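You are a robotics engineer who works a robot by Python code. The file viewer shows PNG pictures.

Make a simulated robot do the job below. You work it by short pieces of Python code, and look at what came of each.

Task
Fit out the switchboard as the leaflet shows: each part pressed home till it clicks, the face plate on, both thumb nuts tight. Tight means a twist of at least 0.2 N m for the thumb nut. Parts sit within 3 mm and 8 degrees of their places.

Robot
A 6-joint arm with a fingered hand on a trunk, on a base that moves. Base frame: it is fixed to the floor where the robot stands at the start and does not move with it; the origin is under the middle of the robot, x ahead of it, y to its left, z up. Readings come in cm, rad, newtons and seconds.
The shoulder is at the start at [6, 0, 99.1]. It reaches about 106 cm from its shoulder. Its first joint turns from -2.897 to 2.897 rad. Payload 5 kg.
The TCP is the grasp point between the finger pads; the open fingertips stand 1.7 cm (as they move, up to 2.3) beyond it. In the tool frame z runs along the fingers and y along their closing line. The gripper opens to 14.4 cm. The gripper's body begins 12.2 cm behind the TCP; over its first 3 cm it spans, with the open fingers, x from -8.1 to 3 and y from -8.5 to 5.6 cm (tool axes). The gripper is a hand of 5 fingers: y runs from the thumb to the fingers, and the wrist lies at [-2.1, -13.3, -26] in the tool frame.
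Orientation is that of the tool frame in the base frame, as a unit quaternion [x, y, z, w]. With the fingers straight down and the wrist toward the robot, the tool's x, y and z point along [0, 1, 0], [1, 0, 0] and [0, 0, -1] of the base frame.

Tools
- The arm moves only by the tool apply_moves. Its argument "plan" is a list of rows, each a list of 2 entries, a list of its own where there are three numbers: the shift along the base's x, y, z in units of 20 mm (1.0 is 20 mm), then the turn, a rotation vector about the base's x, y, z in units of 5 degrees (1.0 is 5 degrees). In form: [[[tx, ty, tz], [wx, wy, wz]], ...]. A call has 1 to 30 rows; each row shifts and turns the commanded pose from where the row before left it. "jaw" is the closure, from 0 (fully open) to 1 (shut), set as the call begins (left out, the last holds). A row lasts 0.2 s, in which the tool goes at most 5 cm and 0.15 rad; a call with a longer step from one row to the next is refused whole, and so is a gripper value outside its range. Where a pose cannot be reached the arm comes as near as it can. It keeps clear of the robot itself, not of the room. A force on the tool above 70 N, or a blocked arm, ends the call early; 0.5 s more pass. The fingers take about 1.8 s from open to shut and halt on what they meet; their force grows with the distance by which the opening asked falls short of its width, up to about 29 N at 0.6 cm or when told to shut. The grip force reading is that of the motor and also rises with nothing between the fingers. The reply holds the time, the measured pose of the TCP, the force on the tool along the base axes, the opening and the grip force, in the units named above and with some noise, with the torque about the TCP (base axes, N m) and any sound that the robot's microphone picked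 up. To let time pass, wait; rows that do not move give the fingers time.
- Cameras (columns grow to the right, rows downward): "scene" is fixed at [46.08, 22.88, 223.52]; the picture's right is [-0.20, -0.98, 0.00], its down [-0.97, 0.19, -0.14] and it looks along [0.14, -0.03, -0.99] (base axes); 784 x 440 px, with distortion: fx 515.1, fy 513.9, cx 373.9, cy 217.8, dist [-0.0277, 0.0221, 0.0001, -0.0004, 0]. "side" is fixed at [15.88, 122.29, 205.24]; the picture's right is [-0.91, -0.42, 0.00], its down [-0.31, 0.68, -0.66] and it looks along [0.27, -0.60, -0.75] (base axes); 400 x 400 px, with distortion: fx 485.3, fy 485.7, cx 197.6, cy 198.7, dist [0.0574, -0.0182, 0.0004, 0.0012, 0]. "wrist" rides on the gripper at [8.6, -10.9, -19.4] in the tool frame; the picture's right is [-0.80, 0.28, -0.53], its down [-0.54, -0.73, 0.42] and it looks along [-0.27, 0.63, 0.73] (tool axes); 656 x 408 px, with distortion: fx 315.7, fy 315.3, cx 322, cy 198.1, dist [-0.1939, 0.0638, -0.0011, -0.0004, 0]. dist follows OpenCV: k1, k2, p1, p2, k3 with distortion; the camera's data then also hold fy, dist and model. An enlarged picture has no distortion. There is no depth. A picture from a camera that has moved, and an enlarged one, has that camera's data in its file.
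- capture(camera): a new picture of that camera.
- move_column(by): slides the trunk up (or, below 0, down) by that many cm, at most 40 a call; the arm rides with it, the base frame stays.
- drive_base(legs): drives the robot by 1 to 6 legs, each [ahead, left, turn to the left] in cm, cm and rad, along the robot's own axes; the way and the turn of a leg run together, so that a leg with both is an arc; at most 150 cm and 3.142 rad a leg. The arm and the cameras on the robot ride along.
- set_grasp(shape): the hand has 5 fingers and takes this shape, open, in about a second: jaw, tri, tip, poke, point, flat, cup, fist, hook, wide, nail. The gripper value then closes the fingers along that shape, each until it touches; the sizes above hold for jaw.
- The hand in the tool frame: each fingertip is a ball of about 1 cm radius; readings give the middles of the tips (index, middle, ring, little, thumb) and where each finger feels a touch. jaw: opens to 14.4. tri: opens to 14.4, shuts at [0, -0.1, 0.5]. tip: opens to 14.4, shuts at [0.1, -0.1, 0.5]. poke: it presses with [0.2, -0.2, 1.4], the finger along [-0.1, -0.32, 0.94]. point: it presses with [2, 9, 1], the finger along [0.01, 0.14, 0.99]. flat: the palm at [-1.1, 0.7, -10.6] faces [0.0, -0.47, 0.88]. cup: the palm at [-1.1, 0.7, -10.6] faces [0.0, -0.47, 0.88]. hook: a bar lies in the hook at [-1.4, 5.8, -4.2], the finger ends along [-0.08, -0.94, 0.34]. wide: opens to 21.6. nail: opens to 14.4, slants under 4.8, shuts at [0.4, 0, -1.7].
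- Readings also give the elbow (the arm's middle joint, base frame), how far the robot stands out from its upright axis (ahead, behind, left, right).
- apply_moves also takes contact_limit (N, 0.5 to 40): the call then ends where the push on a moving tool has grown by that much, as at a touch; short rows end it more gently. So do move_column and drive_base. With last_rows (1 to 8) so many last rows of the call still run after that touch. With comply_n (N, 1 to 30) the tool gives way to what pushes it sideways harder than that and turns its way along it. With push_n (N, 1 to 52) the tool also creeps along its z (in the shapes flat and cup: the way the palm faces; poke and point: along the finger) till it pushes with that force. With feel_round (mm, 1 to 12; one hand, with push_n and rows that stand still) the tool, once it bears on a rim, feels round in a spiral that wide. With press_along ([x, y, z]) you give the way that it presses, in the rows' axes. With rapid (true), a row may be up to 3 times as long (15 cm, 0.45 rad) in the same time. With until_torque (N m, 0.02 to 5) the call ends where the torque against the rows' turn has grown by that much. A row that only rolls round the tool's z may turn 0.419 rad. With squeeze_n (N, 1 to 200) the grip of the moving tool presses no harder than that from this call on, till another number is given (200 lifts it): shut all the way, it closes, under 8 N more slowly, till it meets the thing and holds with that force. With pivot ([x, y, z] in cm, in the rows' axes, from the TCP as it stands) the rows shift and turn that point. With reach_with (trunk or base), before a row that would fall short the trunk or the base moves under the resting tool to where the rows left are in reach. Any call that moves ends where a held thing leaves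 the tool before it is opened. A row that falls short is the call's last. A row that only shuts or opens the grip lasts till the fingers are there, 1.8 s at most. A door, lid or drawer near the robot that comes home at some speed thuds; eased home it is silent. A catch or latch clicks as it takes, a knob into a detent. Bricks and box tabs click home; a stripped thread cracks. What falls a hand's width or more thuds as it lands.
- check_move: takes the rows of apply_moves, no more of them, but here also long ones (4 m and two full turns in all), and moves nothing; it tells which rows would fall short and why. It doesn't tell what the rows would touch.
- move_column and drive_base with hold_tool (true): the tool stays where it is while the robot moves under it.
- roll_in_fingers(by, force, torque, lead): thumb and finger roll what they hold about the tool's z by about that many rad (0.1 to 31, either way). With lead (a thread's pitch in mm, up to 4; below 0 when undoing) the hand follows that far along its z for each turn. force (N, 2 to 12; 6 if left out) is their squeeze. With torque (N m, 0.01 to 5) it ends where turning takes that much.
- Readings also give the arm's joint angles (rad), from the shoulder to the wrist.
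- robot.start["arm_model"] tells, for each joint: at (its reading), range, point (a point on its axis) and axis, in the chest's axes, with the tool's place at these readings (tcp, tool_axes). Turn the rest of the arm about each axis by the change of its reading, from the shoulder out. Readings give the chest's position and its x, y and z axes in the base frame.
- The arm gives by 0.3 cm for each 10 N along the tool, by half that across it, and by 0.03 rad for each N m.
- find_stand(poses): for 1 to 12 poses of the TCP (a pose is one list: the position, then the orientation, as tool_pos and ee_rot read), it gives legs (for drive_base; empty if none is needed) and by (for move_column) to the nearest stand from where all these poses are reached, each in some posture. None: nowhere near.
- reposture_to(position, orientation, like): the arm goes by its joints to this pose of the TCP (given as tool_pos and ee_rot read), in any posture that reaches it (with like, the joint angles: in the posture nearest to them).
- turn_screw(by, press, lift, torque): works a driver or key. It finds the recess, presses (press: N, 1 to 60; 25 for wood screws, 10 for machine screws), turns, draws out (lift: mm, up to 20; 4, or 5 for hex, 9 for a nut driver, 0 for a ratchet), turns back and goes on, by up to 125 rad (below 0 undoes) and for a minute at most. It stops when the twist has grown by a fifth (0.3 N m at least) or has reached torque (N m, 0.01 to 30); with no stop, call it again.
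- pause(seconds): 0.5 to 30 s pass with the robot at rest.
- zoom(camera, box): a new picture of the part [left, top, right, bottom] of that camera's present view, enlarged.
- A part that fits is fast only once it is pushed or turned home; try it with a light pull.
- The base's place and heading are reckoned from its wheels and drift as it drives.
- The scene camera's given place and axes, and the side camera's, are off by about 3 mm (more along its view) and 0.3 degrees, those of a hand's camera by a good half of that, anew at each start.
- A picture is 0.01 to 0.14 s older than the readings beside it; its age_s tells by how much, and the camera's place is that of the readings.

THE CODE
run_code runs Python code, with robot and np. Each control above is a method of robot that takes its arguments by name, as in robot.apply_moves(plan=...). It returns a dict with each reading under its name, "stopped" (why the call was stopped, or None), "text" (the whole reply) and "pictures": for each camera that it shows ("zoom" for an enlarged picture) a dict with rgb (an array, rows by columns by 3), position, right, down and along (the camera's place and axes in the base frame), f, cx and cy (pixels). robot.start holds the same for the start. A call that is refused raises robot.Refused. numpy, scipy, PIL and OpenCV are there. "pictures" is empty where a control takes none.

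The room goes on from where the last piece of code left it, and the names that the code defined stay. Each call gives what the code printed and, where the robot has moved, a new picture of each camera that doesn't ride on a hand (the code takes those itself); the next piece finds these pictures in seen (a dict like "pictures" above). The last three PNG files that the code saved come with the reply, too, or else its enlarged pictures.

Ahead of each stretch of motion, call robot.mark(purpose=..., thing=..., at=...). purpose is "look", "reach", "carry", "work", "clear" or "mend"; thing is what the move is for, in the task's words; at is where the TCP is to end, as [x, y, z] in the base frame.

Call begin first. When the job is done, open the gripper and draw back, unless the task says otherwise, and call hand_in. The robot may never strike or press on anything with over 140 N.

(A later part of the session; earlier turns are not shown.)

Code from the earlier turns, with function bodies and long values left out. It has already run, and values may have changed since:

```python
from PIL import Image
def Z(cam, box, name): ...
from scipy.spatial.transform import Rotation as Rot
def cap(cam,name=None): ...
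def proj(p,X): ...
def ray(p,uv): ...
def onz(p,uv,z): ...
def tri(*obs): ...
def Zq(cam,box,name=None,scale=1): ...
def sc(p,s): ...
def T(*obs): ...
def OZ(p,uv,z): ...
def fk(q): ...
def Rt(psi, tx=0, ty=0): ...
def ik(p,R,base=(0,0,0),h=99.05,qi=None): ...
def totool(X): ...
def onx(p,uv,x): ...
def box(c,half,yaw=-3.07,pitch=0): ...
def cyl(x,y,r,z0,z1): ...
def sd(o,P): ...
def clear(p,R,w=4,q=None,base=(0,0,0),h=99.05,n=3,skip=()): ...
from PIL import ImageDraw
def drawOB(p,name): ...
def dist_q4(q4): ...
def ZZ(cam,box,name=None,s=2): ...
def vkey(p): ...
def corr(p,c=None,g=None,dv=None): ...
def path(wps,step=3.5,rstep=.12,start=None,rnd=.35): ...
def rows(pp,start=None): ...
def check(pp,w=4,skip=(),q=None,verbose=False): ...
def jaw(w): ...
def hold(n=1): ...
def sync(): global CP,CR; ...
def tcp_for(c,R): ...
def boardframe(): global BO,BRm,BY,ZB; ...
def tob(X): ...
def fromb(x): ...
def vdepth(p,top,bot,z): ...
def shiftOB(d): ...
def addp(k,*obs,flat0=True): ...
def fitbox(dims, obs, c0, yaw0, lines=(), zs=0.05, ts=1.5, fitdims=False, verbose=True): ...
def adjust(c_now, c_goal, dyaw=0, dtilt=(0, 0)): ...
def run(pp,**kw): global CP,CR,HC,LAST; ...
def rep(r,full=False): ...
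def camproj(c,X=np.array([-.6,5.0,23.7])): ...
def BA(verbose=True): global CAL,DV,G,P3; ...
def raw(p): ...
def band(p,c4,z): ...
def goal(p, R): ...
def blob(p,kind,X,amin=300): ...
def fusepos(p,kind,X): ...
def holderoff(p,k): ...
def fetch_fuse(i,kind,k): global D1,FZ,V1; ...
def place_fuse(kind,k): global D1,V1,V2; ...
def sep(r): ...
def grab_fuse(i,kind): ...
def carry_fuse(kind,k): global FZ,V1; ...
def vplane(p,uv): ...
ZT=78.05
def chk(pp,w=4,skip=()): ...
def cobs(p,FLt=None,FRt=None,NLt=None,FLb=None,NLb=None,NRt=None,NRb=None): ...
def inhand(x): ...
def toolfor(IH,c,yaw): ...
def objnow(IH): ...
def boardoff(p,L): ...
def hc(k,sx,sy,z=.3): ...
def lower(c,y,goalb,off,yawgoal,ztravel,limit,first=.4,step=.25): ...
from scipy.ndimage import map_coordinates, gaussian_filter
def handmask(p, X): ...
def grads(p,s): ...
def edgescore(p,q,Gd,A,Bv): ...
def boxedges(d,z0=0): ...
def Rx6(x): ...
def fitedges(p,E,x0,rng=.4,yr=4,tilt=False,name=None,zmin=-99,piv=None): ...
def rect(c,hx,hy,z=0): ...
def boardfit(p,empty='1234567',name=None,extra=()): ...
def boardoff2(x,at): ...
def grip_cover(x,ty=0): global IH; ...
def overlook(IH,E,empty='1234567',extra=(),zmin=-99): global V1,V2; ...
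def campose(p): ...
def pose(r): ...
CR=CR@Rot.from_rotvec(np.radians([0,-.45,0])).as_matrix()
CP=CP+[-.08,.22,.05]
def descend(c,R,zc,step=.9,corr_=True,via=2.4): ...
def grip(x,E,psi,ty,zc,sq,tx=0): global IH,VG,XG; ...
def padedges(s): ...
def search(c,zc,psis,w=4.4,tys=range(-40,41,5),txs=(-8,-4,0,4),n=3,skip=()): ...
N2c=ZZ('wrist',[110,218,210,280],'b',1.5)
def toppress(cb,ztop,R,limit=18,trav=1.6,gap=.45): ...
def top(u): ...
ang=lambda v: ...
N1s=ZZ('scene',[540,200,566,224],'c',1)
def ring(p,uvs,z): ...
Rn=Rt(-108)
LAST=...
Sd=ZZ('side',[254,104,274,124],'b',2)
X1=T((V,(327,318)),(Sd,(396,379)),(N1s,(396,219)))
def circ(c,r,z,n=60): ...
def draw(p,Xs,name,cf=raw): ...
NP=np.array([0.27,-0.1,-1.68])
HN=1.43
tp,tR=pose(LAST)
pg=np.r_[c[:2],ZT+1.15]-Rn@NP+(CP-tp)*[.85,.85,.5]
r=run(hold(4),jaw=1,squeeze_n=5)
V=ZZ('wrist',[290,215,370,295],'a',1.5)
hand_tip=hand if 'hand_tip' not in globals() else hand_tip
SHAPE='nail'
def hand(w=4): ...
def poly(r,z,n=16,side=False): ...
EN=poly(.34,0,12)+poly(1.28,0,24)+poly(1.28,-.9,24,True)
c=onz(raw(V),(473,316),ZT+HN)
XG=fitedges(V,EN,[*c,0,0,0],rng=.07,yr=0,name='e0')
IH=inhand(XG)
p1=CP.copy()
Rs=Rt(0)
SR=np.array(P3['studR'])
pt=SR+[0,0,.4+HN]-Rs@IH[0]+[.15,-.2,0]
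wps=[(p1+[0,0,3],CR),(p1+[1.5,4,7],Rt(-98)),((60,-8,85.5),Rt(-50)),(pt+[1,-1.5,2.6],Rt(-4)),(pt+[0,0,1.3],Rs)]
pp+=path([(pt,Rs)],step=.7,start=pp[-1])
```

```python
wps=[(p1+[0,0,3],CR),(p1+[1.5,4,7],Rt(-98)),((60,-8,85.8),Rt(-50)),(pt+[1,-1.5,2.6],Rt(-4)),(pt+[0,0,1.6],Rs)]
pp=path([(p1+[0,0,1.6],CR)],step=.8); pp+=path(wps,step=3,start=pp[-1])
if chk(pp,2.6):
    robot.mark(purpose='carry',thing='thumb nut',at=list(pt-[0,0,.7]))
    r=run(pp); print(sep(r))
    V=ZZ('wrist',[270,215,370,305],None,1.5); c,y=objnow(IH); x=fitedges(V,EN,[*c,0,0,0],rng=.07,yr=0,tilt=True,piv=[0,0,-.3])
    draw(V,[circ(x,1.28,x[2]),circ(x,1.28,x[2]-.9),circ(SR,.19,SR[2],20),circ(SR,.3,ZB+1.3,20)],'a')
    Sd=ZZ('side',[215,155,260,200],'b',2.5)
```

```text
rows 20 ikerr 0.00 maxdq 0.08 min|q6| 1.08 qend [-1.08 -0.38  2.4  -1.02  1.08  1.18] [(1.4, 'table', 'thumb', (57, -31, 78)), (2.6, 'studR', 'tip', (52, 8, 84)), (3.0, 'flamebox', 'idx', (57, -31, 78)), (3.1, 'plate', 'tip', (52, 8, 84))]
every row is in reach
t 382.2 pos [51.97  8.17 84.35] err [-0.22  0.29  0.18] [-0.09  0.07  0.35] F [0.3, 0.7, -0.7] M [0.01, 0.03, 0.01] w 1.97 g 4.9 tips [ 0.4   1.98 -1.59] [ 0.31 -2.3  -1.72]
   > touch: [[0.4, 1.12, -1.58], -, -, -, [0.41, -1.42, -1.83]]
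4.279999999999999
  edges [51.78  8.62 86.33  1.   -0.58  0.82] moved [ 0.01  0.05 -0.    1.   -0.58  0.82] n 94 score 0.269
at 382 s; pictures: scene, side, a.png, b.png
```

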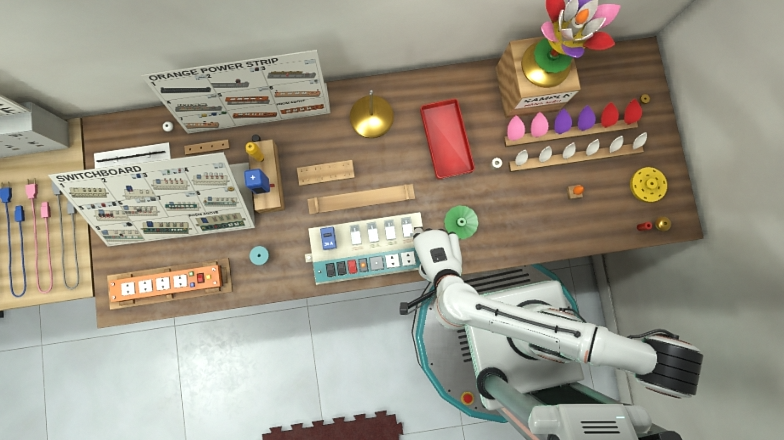

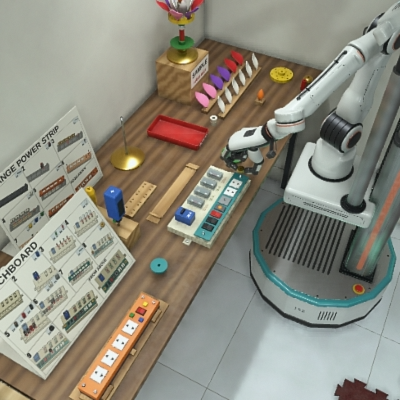

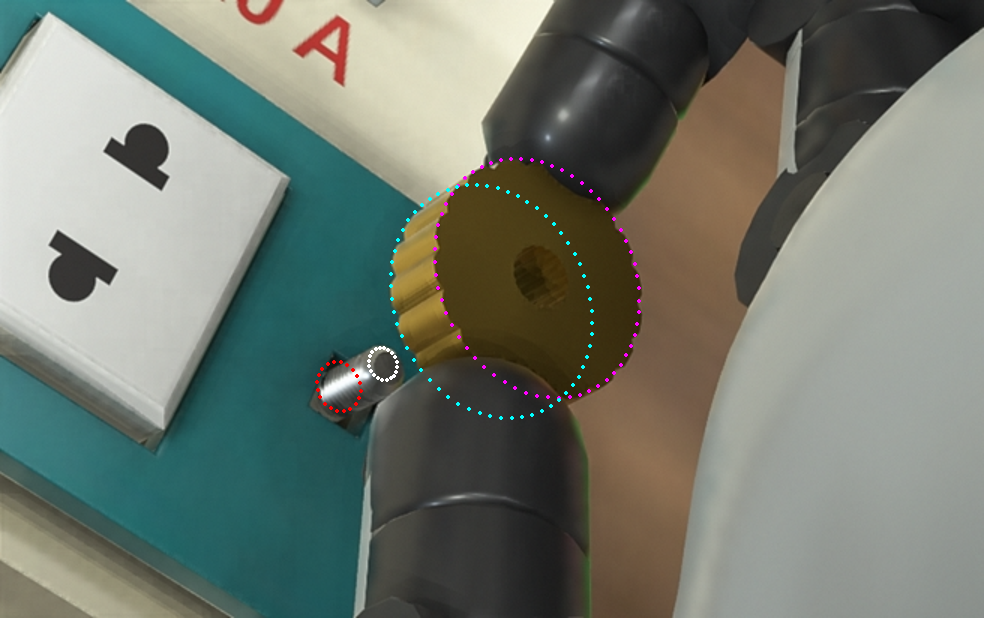

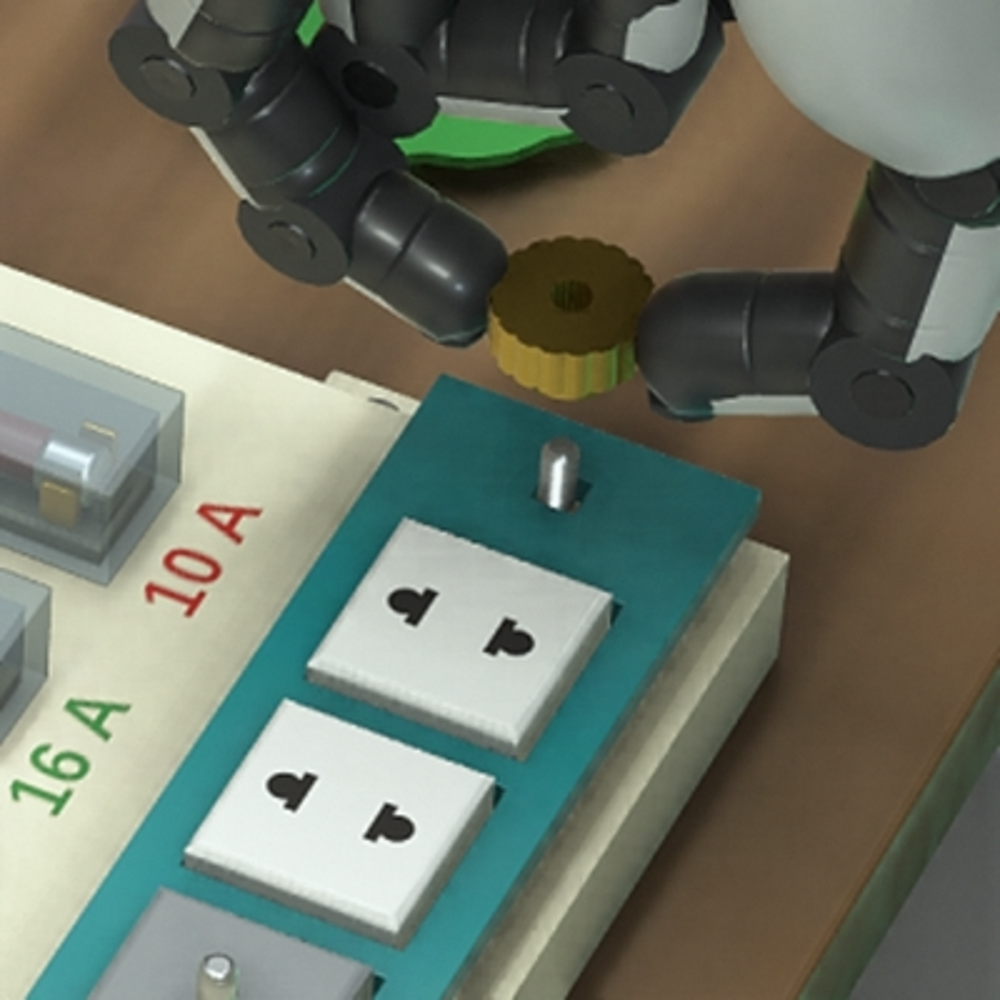

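```python
print(T((V,(541,275)),(Sd,(571,295))),T((V,(384,363)),(Sd,(560,446))))
g=onz(raw(V),(384,363),SR[2]); c=onz(raw(V),(541,275),x[2]); print(g,c)
IHn=inhand(np.r_[c,0,0,0]); 
p,R=adjust(c,np.r_[g[:2],c[2]],0)
r=run(path([(p-[0,0,.9],R),(p-[0,0,1.8],R)],step=.6)+path([(p-[0,0,3.2],R)],step=.15,start=(p-[0,0,1.8],R)),contact_limit=3)
c2,_=objnow(IHn); print(c2,'bottom below stud top',SR[2]-(c2[2]-HN),c2-g)
V2=ZZ('wrist',[270,215,370,305],'a',1.5); Sd2=ZZ('side',[215,155,260,200],'b',2.5)
```

```text
[51.9   8.53 86.14] [51.87  8.46 82.69]
[51.86  8.47 82.72] [51.8   8.61 86.33]
t 385.6 pos [52.08  7.96 81.59] err [-0.17  0.23  0.  ] [-0.08  0.11  0.27] F [1.4, 0.2, 1.6] M [0.01, 0.02, 0.02] w 2.04 g 4.9 tips [ 0.42  1.81 -1.57] [ 0.4  -2.43 -1.78]
   > touch: [[0.43, 1.04, -1.53], -, -, -, [0.47, -1.46, -1.77]]
   > stopped in row 14: the force on the tool changed by as much as was asked; the commanded pose now lies on the row's line, as far along as the tool got
[51.91  8.41 83.57] bottom below stud top 0.5784270733561243 [ 0.05 -0.07  0.85]
at 386 s; pictures: scene, side, a.png, b.png
```

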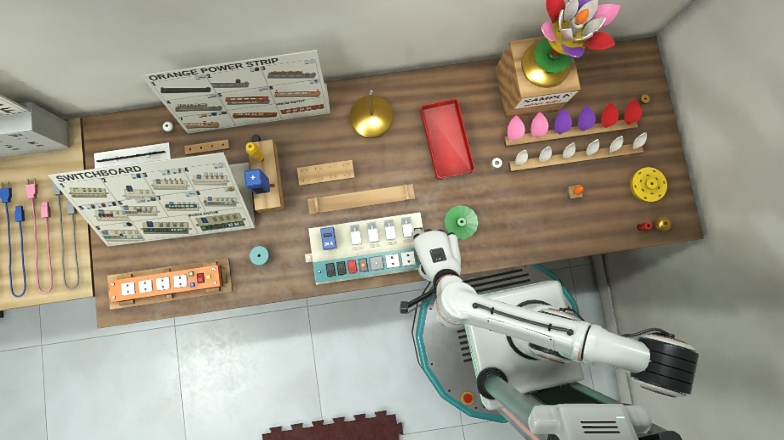

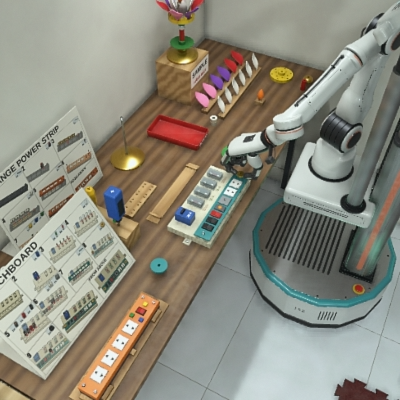

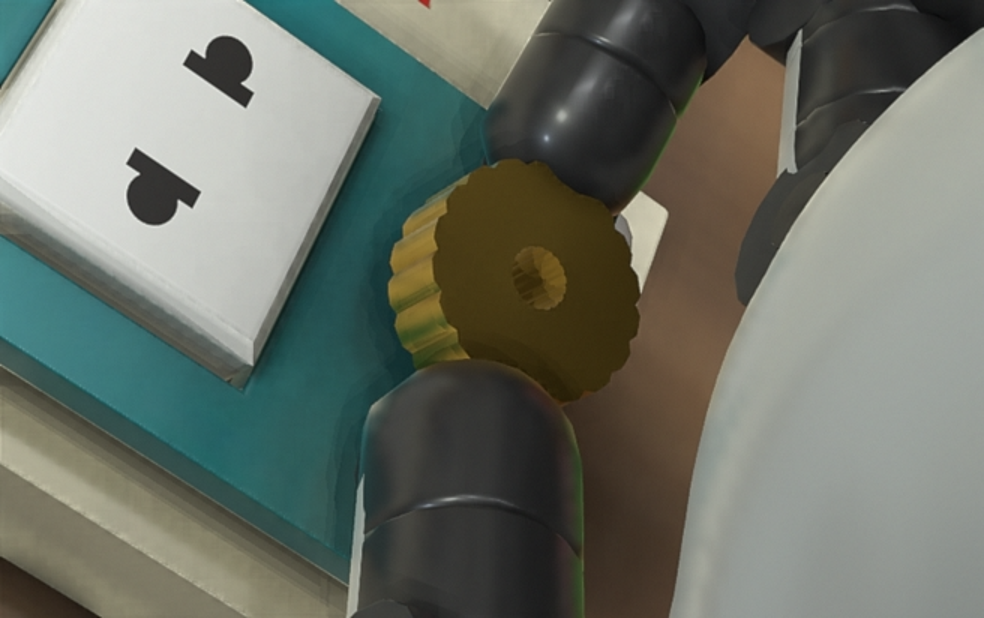

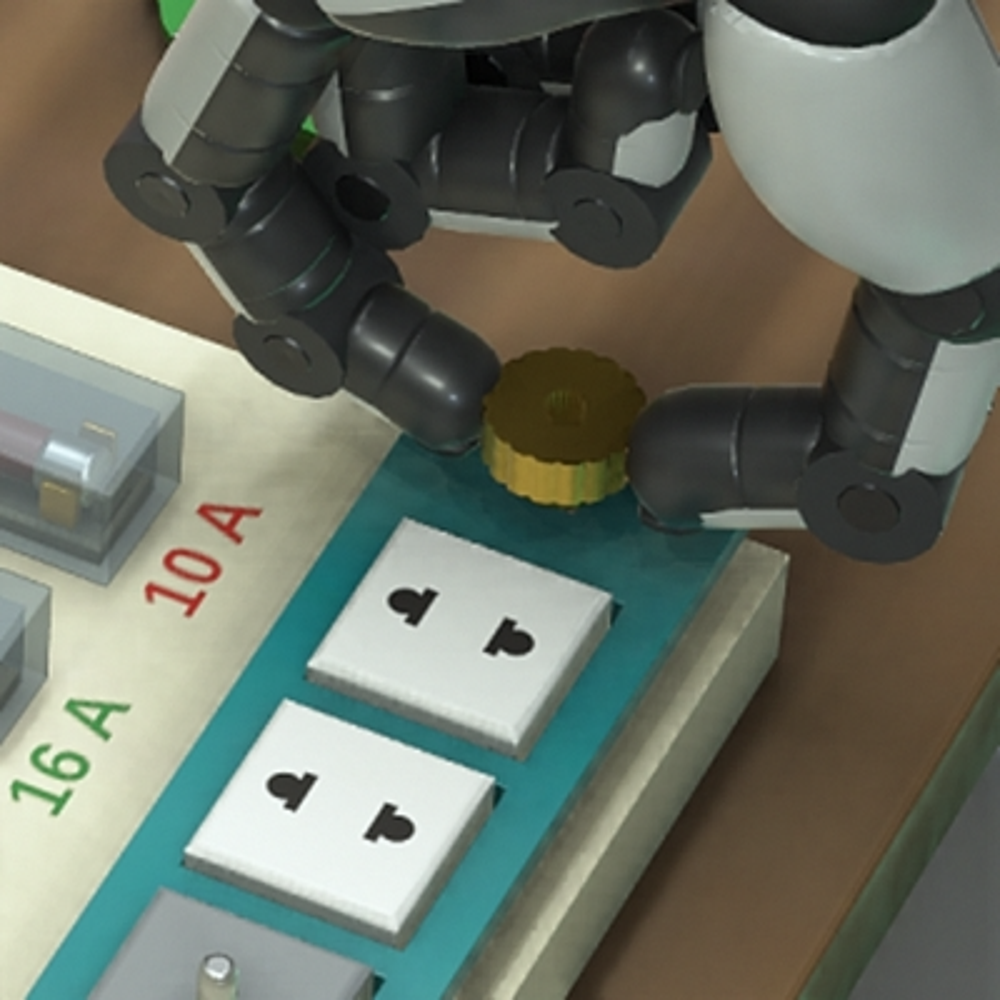

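```python
robot.mark(purpose='work',thing='thumb nut',at=list(CP-[0,0,.5]))
r=robot.roll_in_fingers(by=6.3,force=6,torque=0.3,lead=1.25); LAST=r; print(r['text'])
V3=ZZ('wrist',[270,215,370,305],'a',1.5); Sd3=ZZ('side',[215,155,260,200],'b',2.5)
```

```text
clock: 408.0
tool_pos: [52.02, 7.95, 81.49]
ee_rot: [0.705, 0.709, 0.0, 0.0]
wrist_force: [-0.4, 0.2, -0.6]
moment: [0.01, 0.0, -0.02]
width: 2.73
grip_force: 0.1
shape: nail
fingertips: [[1.06, 2.3, -1.61], [-1.24, -0.49, -6.93], [-3.62, -0.88, -8.28], [-5.17, -1.01, -9.11], [-0.35, -2.72, -1.73]]
joint angles: [-1.079, -0.344, 0.0, 2.44, -1.035, 1.012, 1.265]
elbow: [20.96, -27.42, 125.01]
trunk travel left (down, up): [-31.0, 28.0]
robot x, y, heading: [19.13, -20.18, 0.003]
stands out: [41.3, 31.9, 38.4, 31.9]
chest position: [19.12, -20.16, 90.09]
chest axes: [[1.0, 0.0031, 0.0], [-0.0031, 1.0, -0.0009], [0.0, 0.0009, 1.0]]
fingers rolled: 6.248
strokes: 11
at 408 s; pictures: scene, side, a.png, b.png
```

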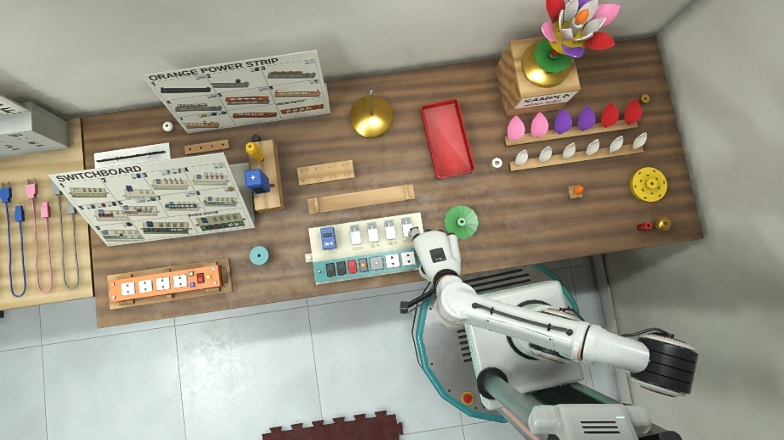

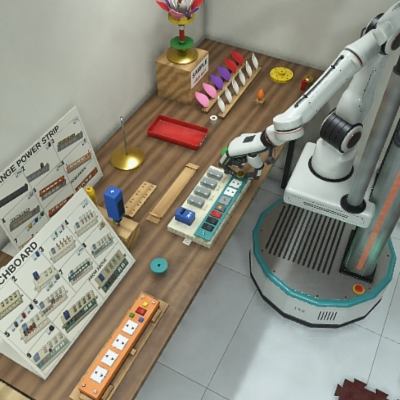

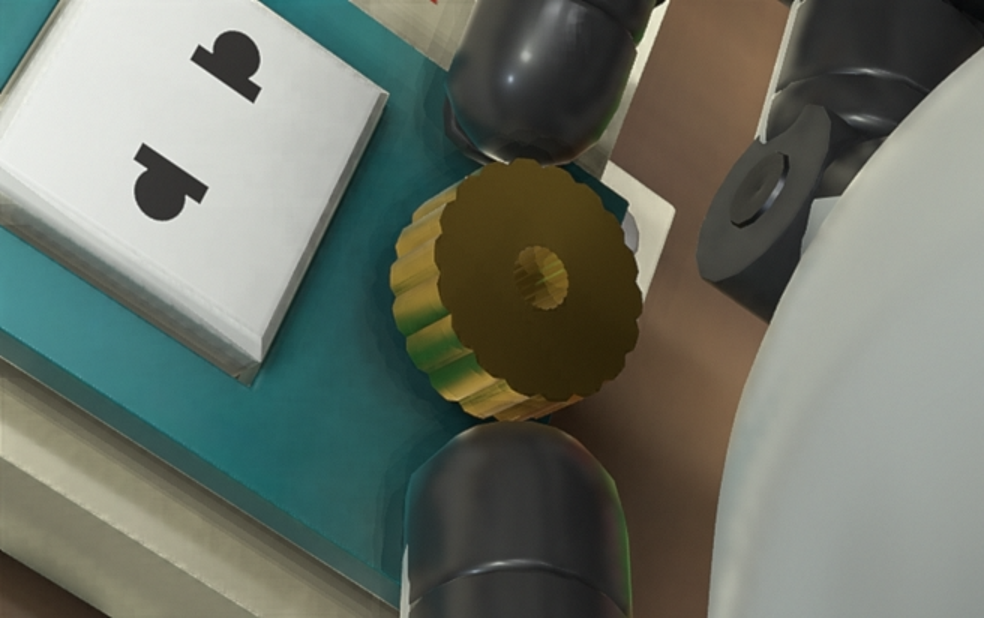

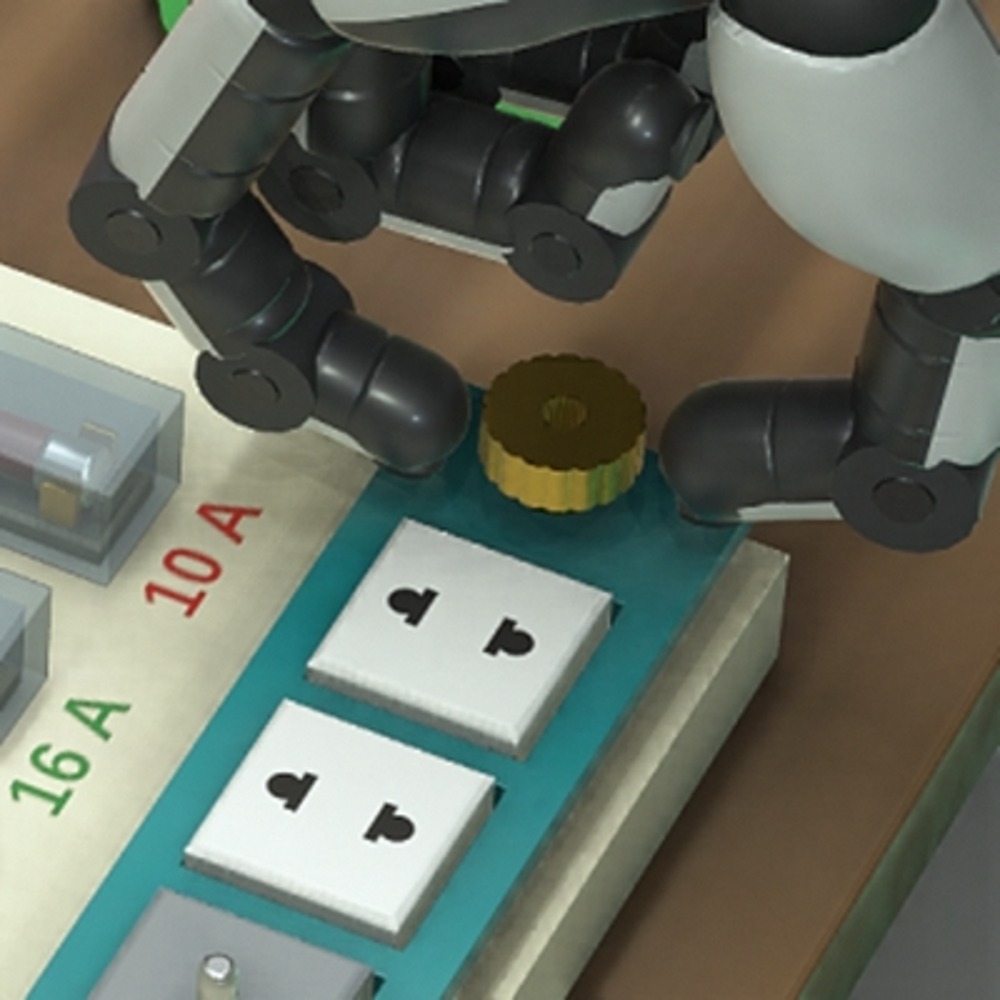

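```python
r=robot.roll_in_fingers(by=18,force=8,torque=0.3,lead=1.45); LAST=r; print(r['text'])
V4=ZZ('wrist',[270,215,370,305],'a',1.5); Sd4=ZZ('side',[215,155,260,200],'b',2.5)
```

```text
clock: 478.9
tool_pos: [52.3, 7.5, 81.29]
ee_rot: [0.574, 0.819, 0.002, 0.002]
wrist_force: [0.7, -0.3, -0.4]
moment: [0.03, 0.01, 0.01]
width: 4.2
grip_force: 0.1
shape: nail
fingertips: [[0.19, 3.21, -1.56], [-1.23, -0.54, -6.72], [-3.62, -1.0, -7.95], [-5.22, -1.23, -8.83], [0.12, -3.35, -1.65]]
touch: [[0.78, 2.69, -0.43], -, -, -, -]
joint angles: [-0.937, -0.452, 0.0, 2.525, -0.82, 0.698, 0.86]
elbow: [18.12, -29.77, 123.73]
trunk travel left (down, up): [-31.0, 28.0]
robot x, y, heading: [19.13, -20.18, 0.003]
stands out: [41.8, 31.9, 33.3, 31.9]
chest position: [19.12, -20.17, 90.09]
chest axes: [[1.0, 0.0031, 0.0001], [-0.0031, 1.0, -0.0007], [-0.0001, 0.0007, 1.0]]
fingers rolled: 6.388
strokes: 11
stopped: it turns too hard, or the strokes slip, at about 0.08 N m
at 479 s; pictures: scene, side, a.png, b.png
```

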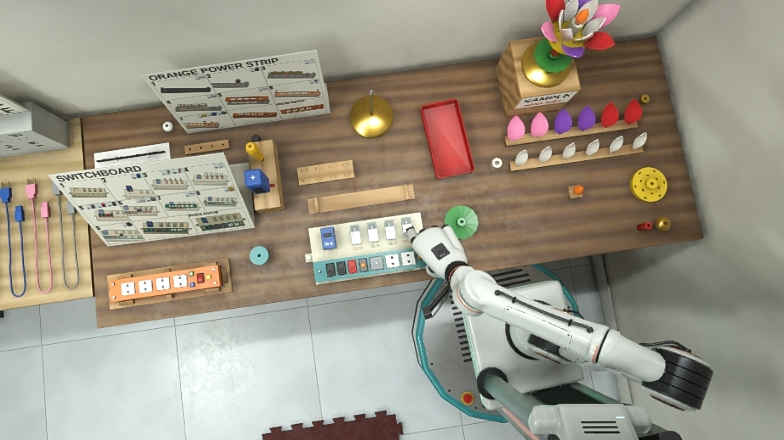

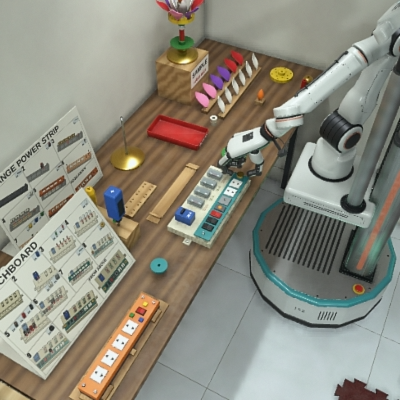

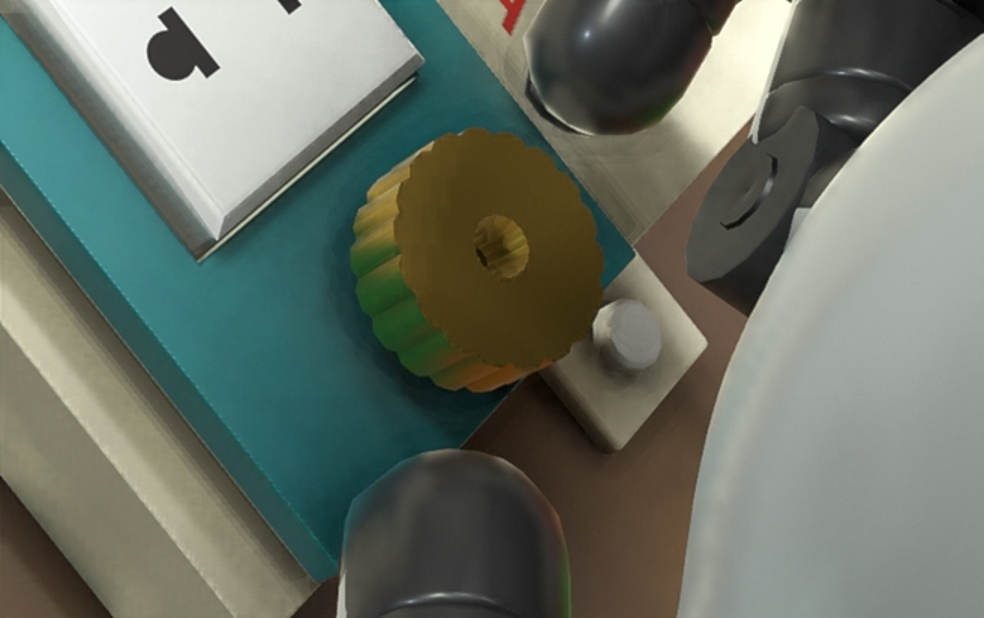

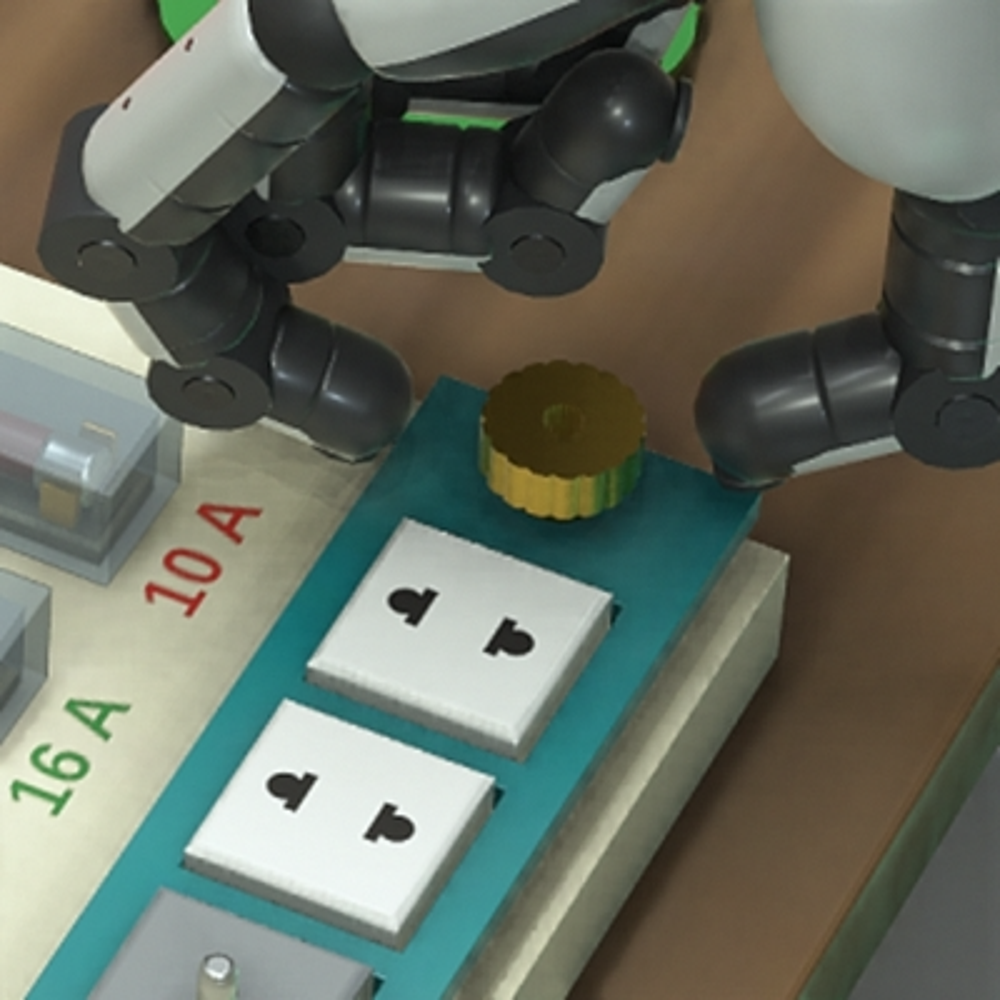

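```python
CP,CR=pose(LAST); print(CP)
q=corr(Sd4)
for z in np.arange(81.4,83.8,.2): print(round(z,1),proj(q,np.array([[51.87,8.46,z]]))[0])
print(T((V4,(502,246)),(Sd4,(561.5,419))),T((V3,(541.5,277.5)),(Sd3,(563,411))),T((V2,(539,277)),(Sd2,(565,405))))
print('plate corner NR',T((V4,(319,582)),(Sd4,(762,490))),'FR',T((V4,(636,250)),(Sd4,(441,376))))
A=ZZ('side',[232,167,250,185],'a',2.5); B=ZZ('scene',[400,240,440,275],'b',1.5)
```

```text
[52.3   7.45 81.36]
81.4 [555.11 502.36]
81.6 [555.9  493.67]
81.8 [556.7  484.95]
82.0 [557.49 476.23]
82.2 [558.29 467.48]
82.4 [559.09 458.72]
82.6 [559.9  449.95]
82.8 [560.7  441.16]
83.0 [561.5  432.35]
83.2 [562.31 423.53]
83.4 [563.12 414.69]
83.6 [563.92 405.84]
[51.96  8.29 83.14] [51.9   8.44 83.49] [51.86  8.44 83.6 ]
plate corner NR [48.84  7.05 81.53] FR [54.54  6.73 81.59]
at 479 s; pictures: a.png, b.png
```

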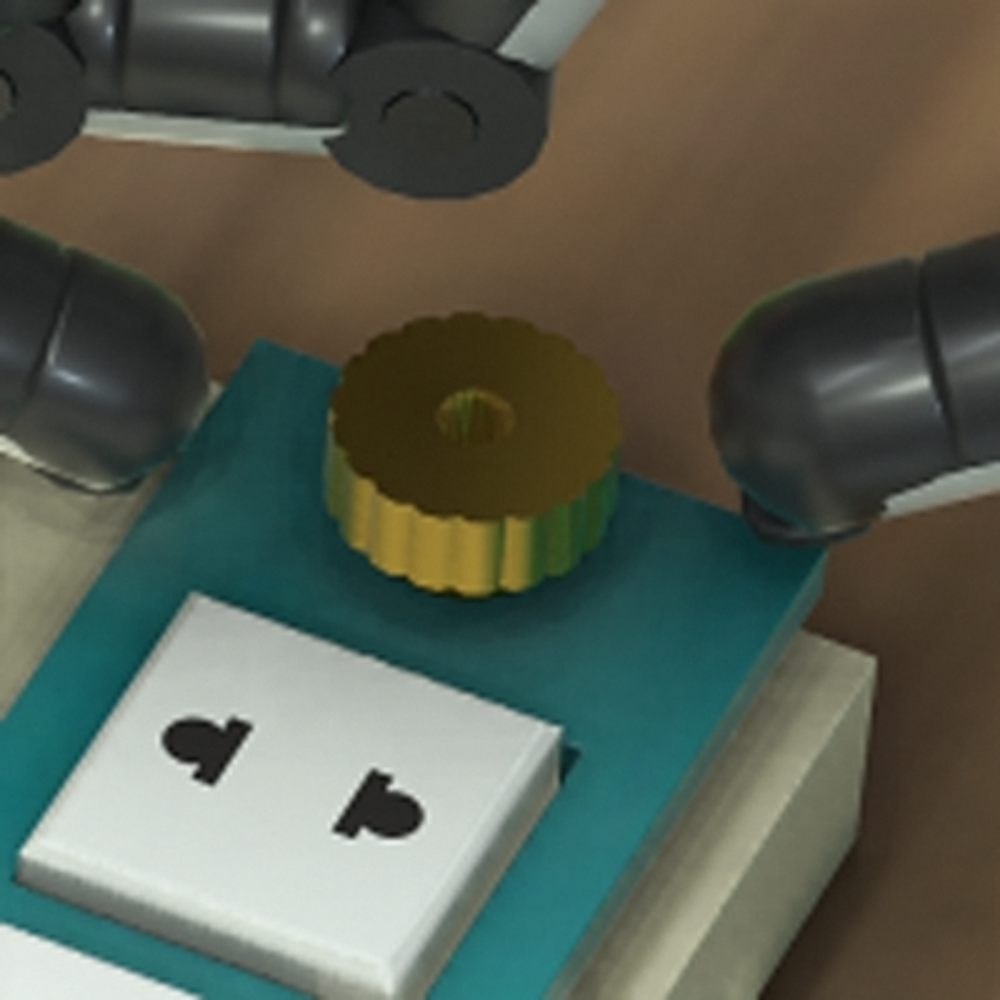

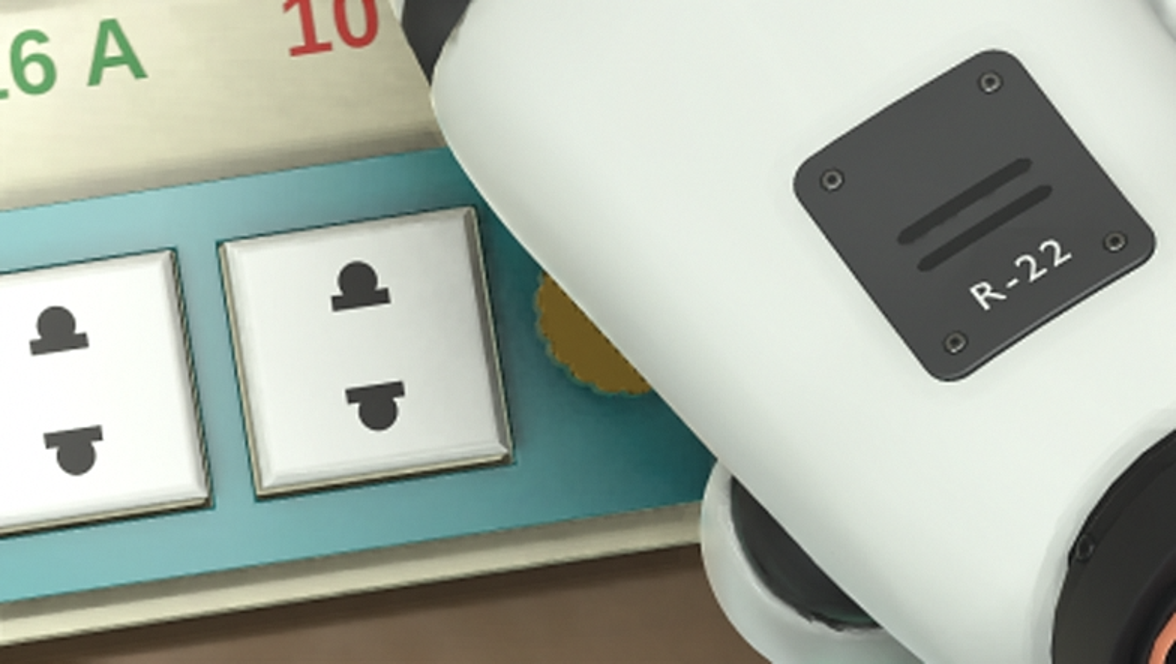

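```python
u=proj(corr(dict(seen['side'],cam='side')),np.array([[83.95,-65.95,79.]]))[0]; print(u)
N2s=ZZ('side',[u[0]-6,u[1]-6,u[0]+6,u[1]+6],None,2)
c=OZ(N2c,(358.5,316),ZT+1.45)
draw(N2c,[circ(c,.335,ZT+1.45,40),circ(c,.335,ZT+.0,40),circ(c,1.31,ZT+1.45-.9),circ(c,.335,ZT+.3,40)],'a',corr)
im=Image.open('a.png').crop((230,220,480,420)).resize((1000,800),Image.LANCZOS); im.save('a.png')
Image.fromarray(N2s['rgb']).save('b.png')
draw(Sd,[circ([51.87,8.46],.19,82.69,20),np.array([fromb([-4.51+a*.39,-14.1+b*.39,1.3]) for a in(1,-1) for b in(1,-1)])],'c',corr)
im=Image.open('c.png').crop((480,400,640,560)).resize((800,800),Image.LANCZOS); im.save('c.png')
```

```text
[233.89  54.47]
at 479 s; pictures: a.png, b.png, c.png
```

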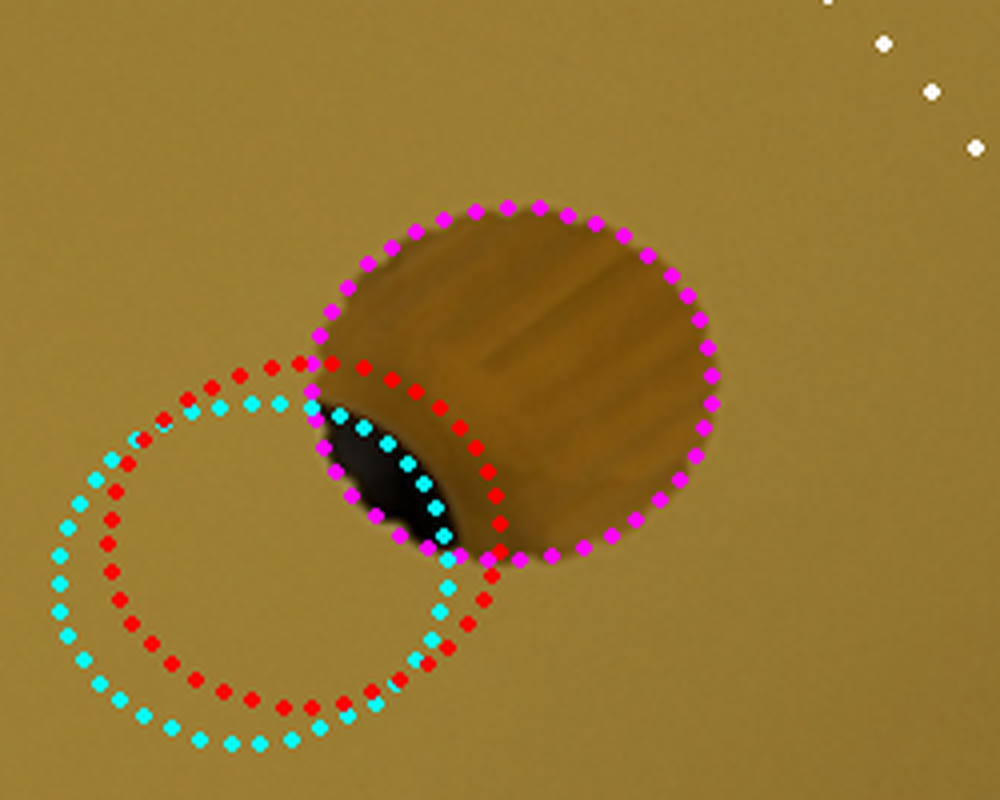

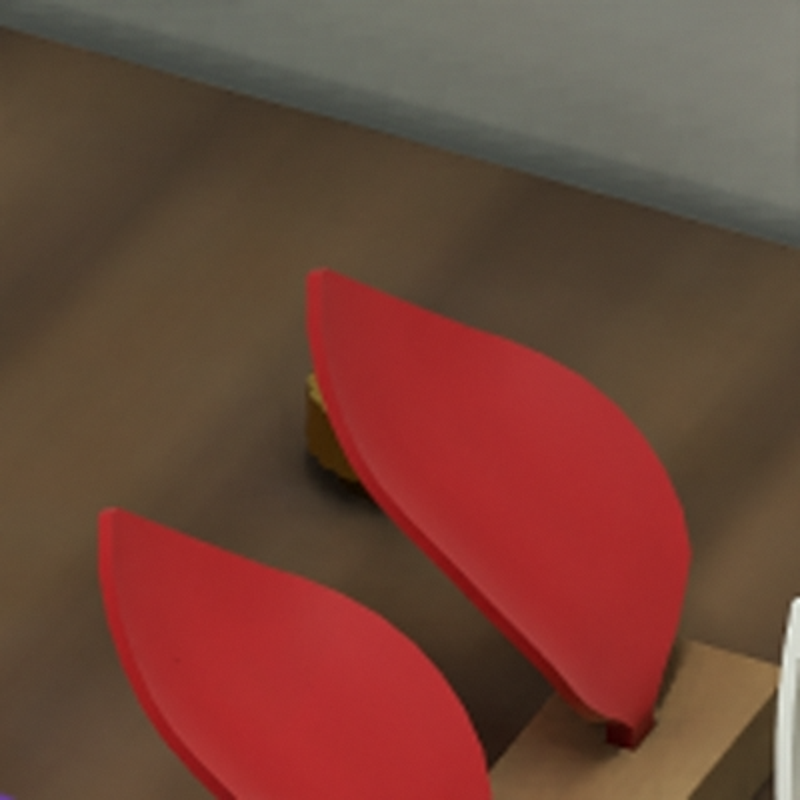

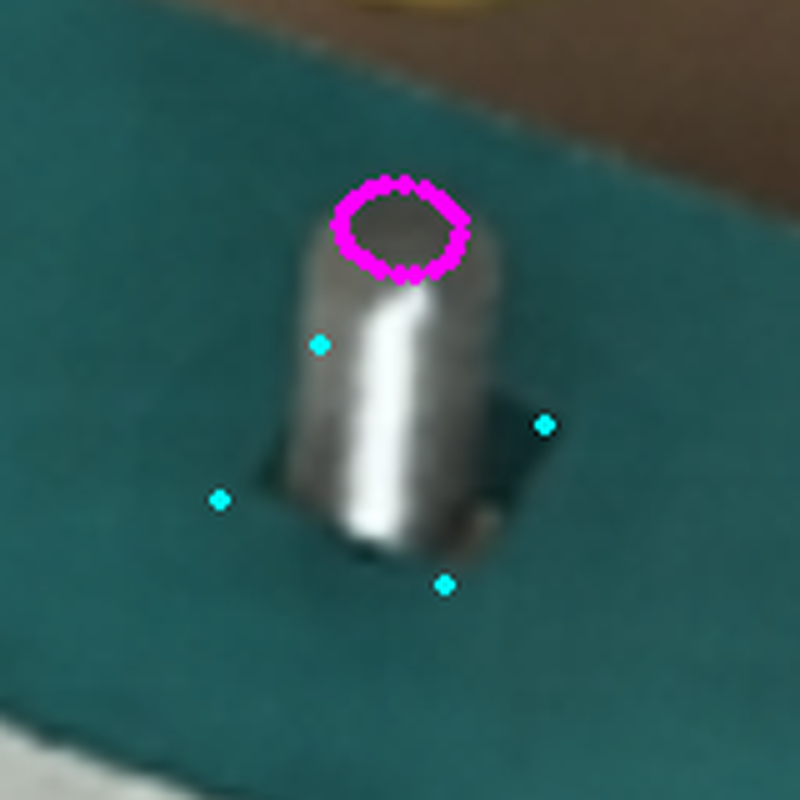

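```python
NC=np.array([0.34,-0.16,-1.7]); AX=np.array([51.87,8.46])
def onaxis(psi,z,ax=None,err=(0,0)):
    R=Rt(psi); p=np.r_[(AX if ax is None else ax),0]-R@NC; p[2]=z; p[:2]+=err; return p,R
p,R=onaxis(18,81.42,err=(.05,-.05)); pp=path([(p,R)],step=.3)
if chk(pp,3.4):
    robot.mark(purpose='work',thing='thumb nut',at=list(p))
    r=run(pp,jaw=jaw(3.5)); V5=ZZ('wrist',[270,215,370,305],'a',1.5)
    r=run(hold(3),jaw=1,squeeze_n=200); V6=ZZ('wrist',[270,215,370,305],'b',1.5)
    print(r['text'][:400])
```

```text
rows 3 ikerr 0.00 maxdq 0.03 min|q6| 0.71 qend [-0.97 -0.42  2.5  -0.86  0.74  0.93] [(0.4, 'plate', 'tip', (52, 8, 81)), (0.5, 'sock', 'tip', (52, 8, 81)), (1.1, 'covers', 'idx', (52, 8, 81)), (1.2, 'studR', 'tip', (52, 8, 81))]
every row is in reach
t 479.9 pos [52.23  8.32 81.48] err [0.05 0.18 0.06] [0.3  0.01 0.12] F [-1.4, -0.1, -0.3] M [0.0, -0.04, 0.01] w 3.52 g 0.1 tips [ 0.31  2.92 -1.63] [ 0.35 -2.84 -1.71]
t 482.0 pos [52.25  8.3  81.5 ] err [0.07 0.17 0.08] [ 0.37 -0.    0.16] F [0.9, -1.4, 1.0] M [0.01, -0.01, 0.04] w 1.83 g 13.1 tips [ 0.33  1.82 -1.62] [ 0.3  -2.25 -1.77]
   > mean force: [0.1, -0.57, 0.19]
   > touch: [[0.26, 1.12, -1.56], -, -, -, [0.34, -1.46, -1.77]]
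clock: 482.0
tool_pos: [52.16, 8.09, 81.42]
ee_rot: [0.588, 0.809, 0.001, -0.002]
wrist_force: [0.9, -1.4, 1.0]
mean force: [0.1, -0.57, 0.19]
moment: [0.01, -0.01, 0.04]
width: 1.83
grip_force: 13.1
shape: nail
fingertips: [[0.33, 1.82, -1.62], [-1.24, -0.5, -8.3], [-3.48, -0.81, -9.19], [-5.25, -0.81, -10.03], [0.3, -2.25, -1.77]]
touch: [[0.26, 1.12, -1.56], -, -, -, [0.34, -1.46, -1.77]]
joint
at 482 s; pictures: scene, side, a.png, b.png
```

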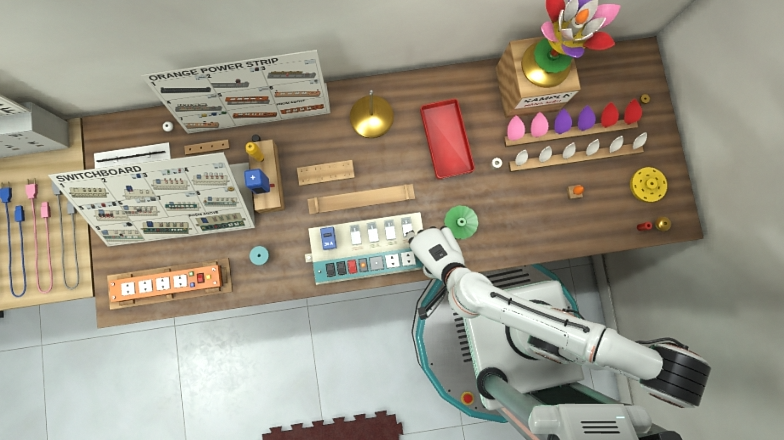

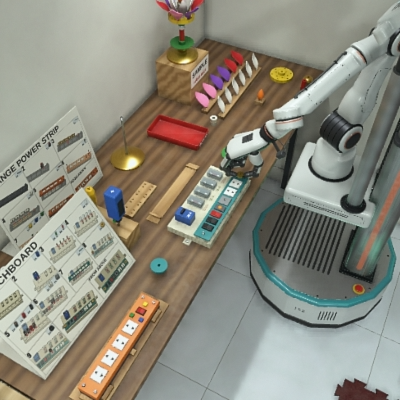

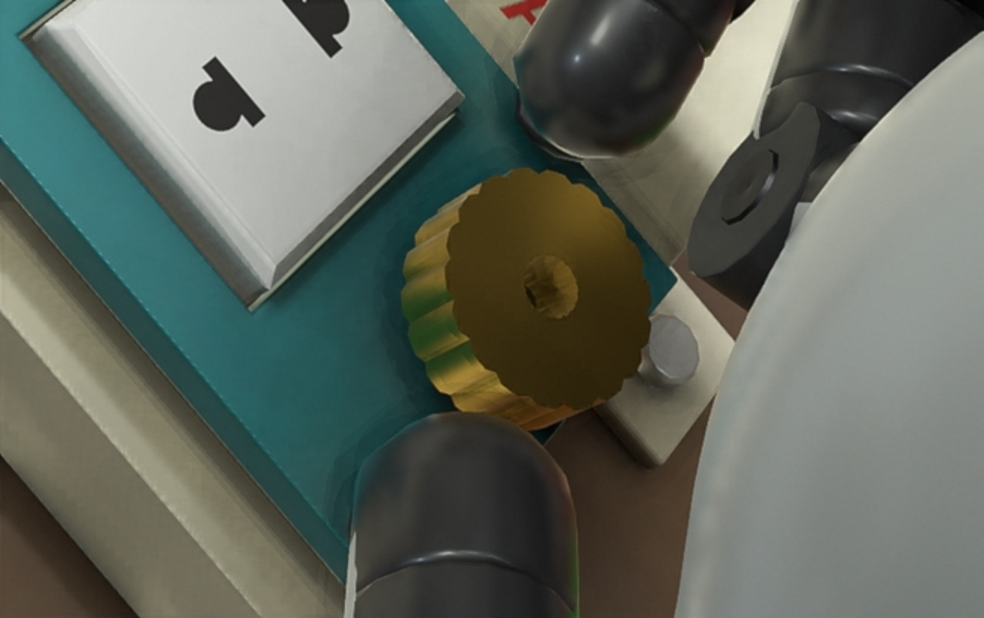

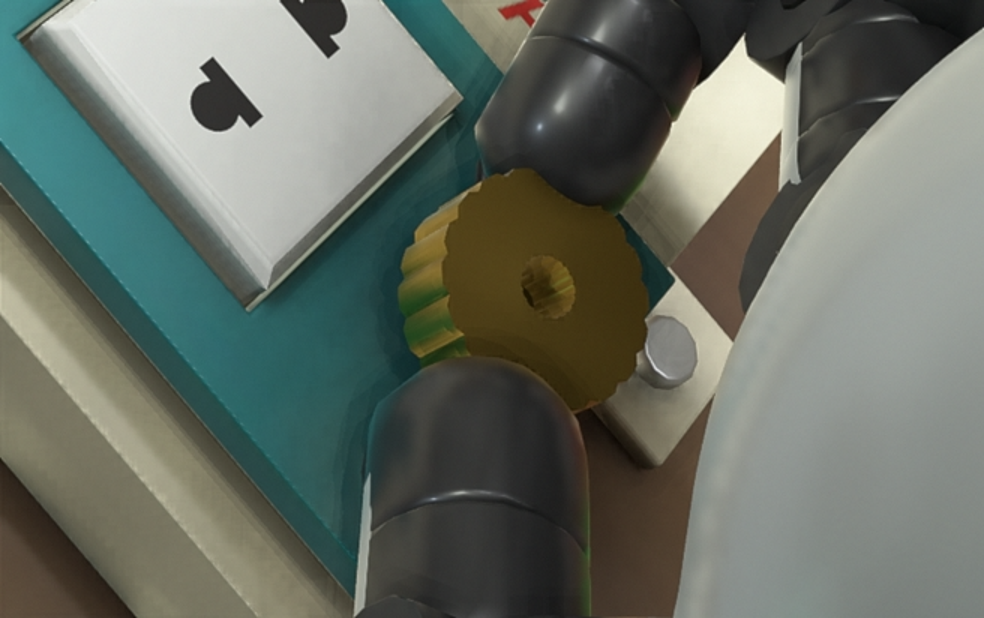

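```python
def flute(p,c,nf=None):
    q=raw(p); a=np.radians(np.arange(0,360,1.)); rr=np.arange(1.1,1.42,.01); img=p['rgb'].astype(float)
    X=np.stack([c[0]+rr[None]*np.cos(a)[:,None],c[1]+rr[None]*np.sin(a)[:,None],np.ones((len(a),len(rr)))*c[2]],-1).reshape(-1,3); u=proj(q,X)
    return np.stack([map_coordinates(img[...,k],[u[:,1],u[:,0]],order=1) for k in range(3)],-1).reshape(len(a),len(rr),3).transpose(1,0,2)
def nutc(p,z):
    x=fitedges(p,EN,[*AX,z,0,0,0],rng=.21,yr=0); return x[:3]
def twist(dpsi,step=2,**kw):
    tp,tR=pose(LAST); a=np.r_[AX,0]+(CP-tp)*[1,1,0]; n=int(np.ceil(abs(dpsi)/step)); pp=[]
    for i in range(1,n+1):
        dR=Rot.from_euler('z',dpsi*i/n,degrees=True).as_matrix(); pp.append((a+dR@(CP-a),dR@CR))
    return run(pp,**kw)
ST=[flute(V6,nutc(V6,83.25))]
for k in range(3):
    r=twist(-7,until_torque=.25); Vk=ZZ('wrist',[270,215,370,305],'b',1.5); ST.append(flute(Vk,nutc(Vk,83.25)))
    if r['stopped']: break
Image.fromarray(np.concatenate(ST,0).astype(np.uint8)).resize((1440,len(ST)*32*4),Image.LANCZOS).save('a.png')
```

```text
edges [52.09  8.5  83.25 -1.56  0.    0.  ] moved [ 0.22  0.04  0.   -1.56  0.    0.  ] n 90 score 0.223
t 483.1 pos [52.04  8.24 81.45] err [-0.12  0.15  0.03] [ 0.01 -0.05 -0.07] F [0.9, 0.3, 0.4] M [-0.02, -0.07, 0.02] w 1.89 g 13.0 tips [ 0.33  1.82 -1.62] [ 0.3  -2.25 -1.77]
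   > touch: [[0.25, 1.13, -1.62], -, -, -, [0.39, -1.5, -1.82]]
  edges [51.87  8.46 83.25  1.39  0.    0.  ] moved [-0.   -0.    0.    1.39  0.    0.  ] n 91 score 0.215
t 484.1 pos [52.07  8.33 81.42] err [-0.06  0.25 -0.  ] [ 0.27 -0.21 -0.22] F [-0.4, -2.1, 1.1] M [0.01, -0.01, 0.0] w 1.86 g 13.0 tips [ 0.48  1.83 -1.58] [ 0.3  -2.25 -1.77]
   > touch: [[0.38, 1.1, -1.59], -, -, -, [0.39, -1.46, -1.75]]
  edges [51.92  8.53 83.25 -4.45  0.    0.  ] moved [ 0.05  0.07  0.   -4.45  0.    0.  ] n 89 score 0.236
t 485.2 pos [52.04  8.07 81.45] err [-0.07  0.02  0.03] [ 0.21  0.01 -0.06] F [0.1, -0.6, 0.5] M [-0.04, -0.07, 0.0] w 1.93 g 13.2 tips [ 0.42  1.8  -1.62] [ 0.46 -2.26 -1.81]
   > touch: [[0.3, 1.1, -1.61], -, -, -, [0.52, -1.48, -1.82]]
  edges [51.96  8.36 83.25 -1.08  0.    0.  ] moved [ 0.09 -0.1   0.   -1.08  0.    0.  ] n 93 score 0.234
at 485 s; pictures: scene, side, b.png, a.png
```

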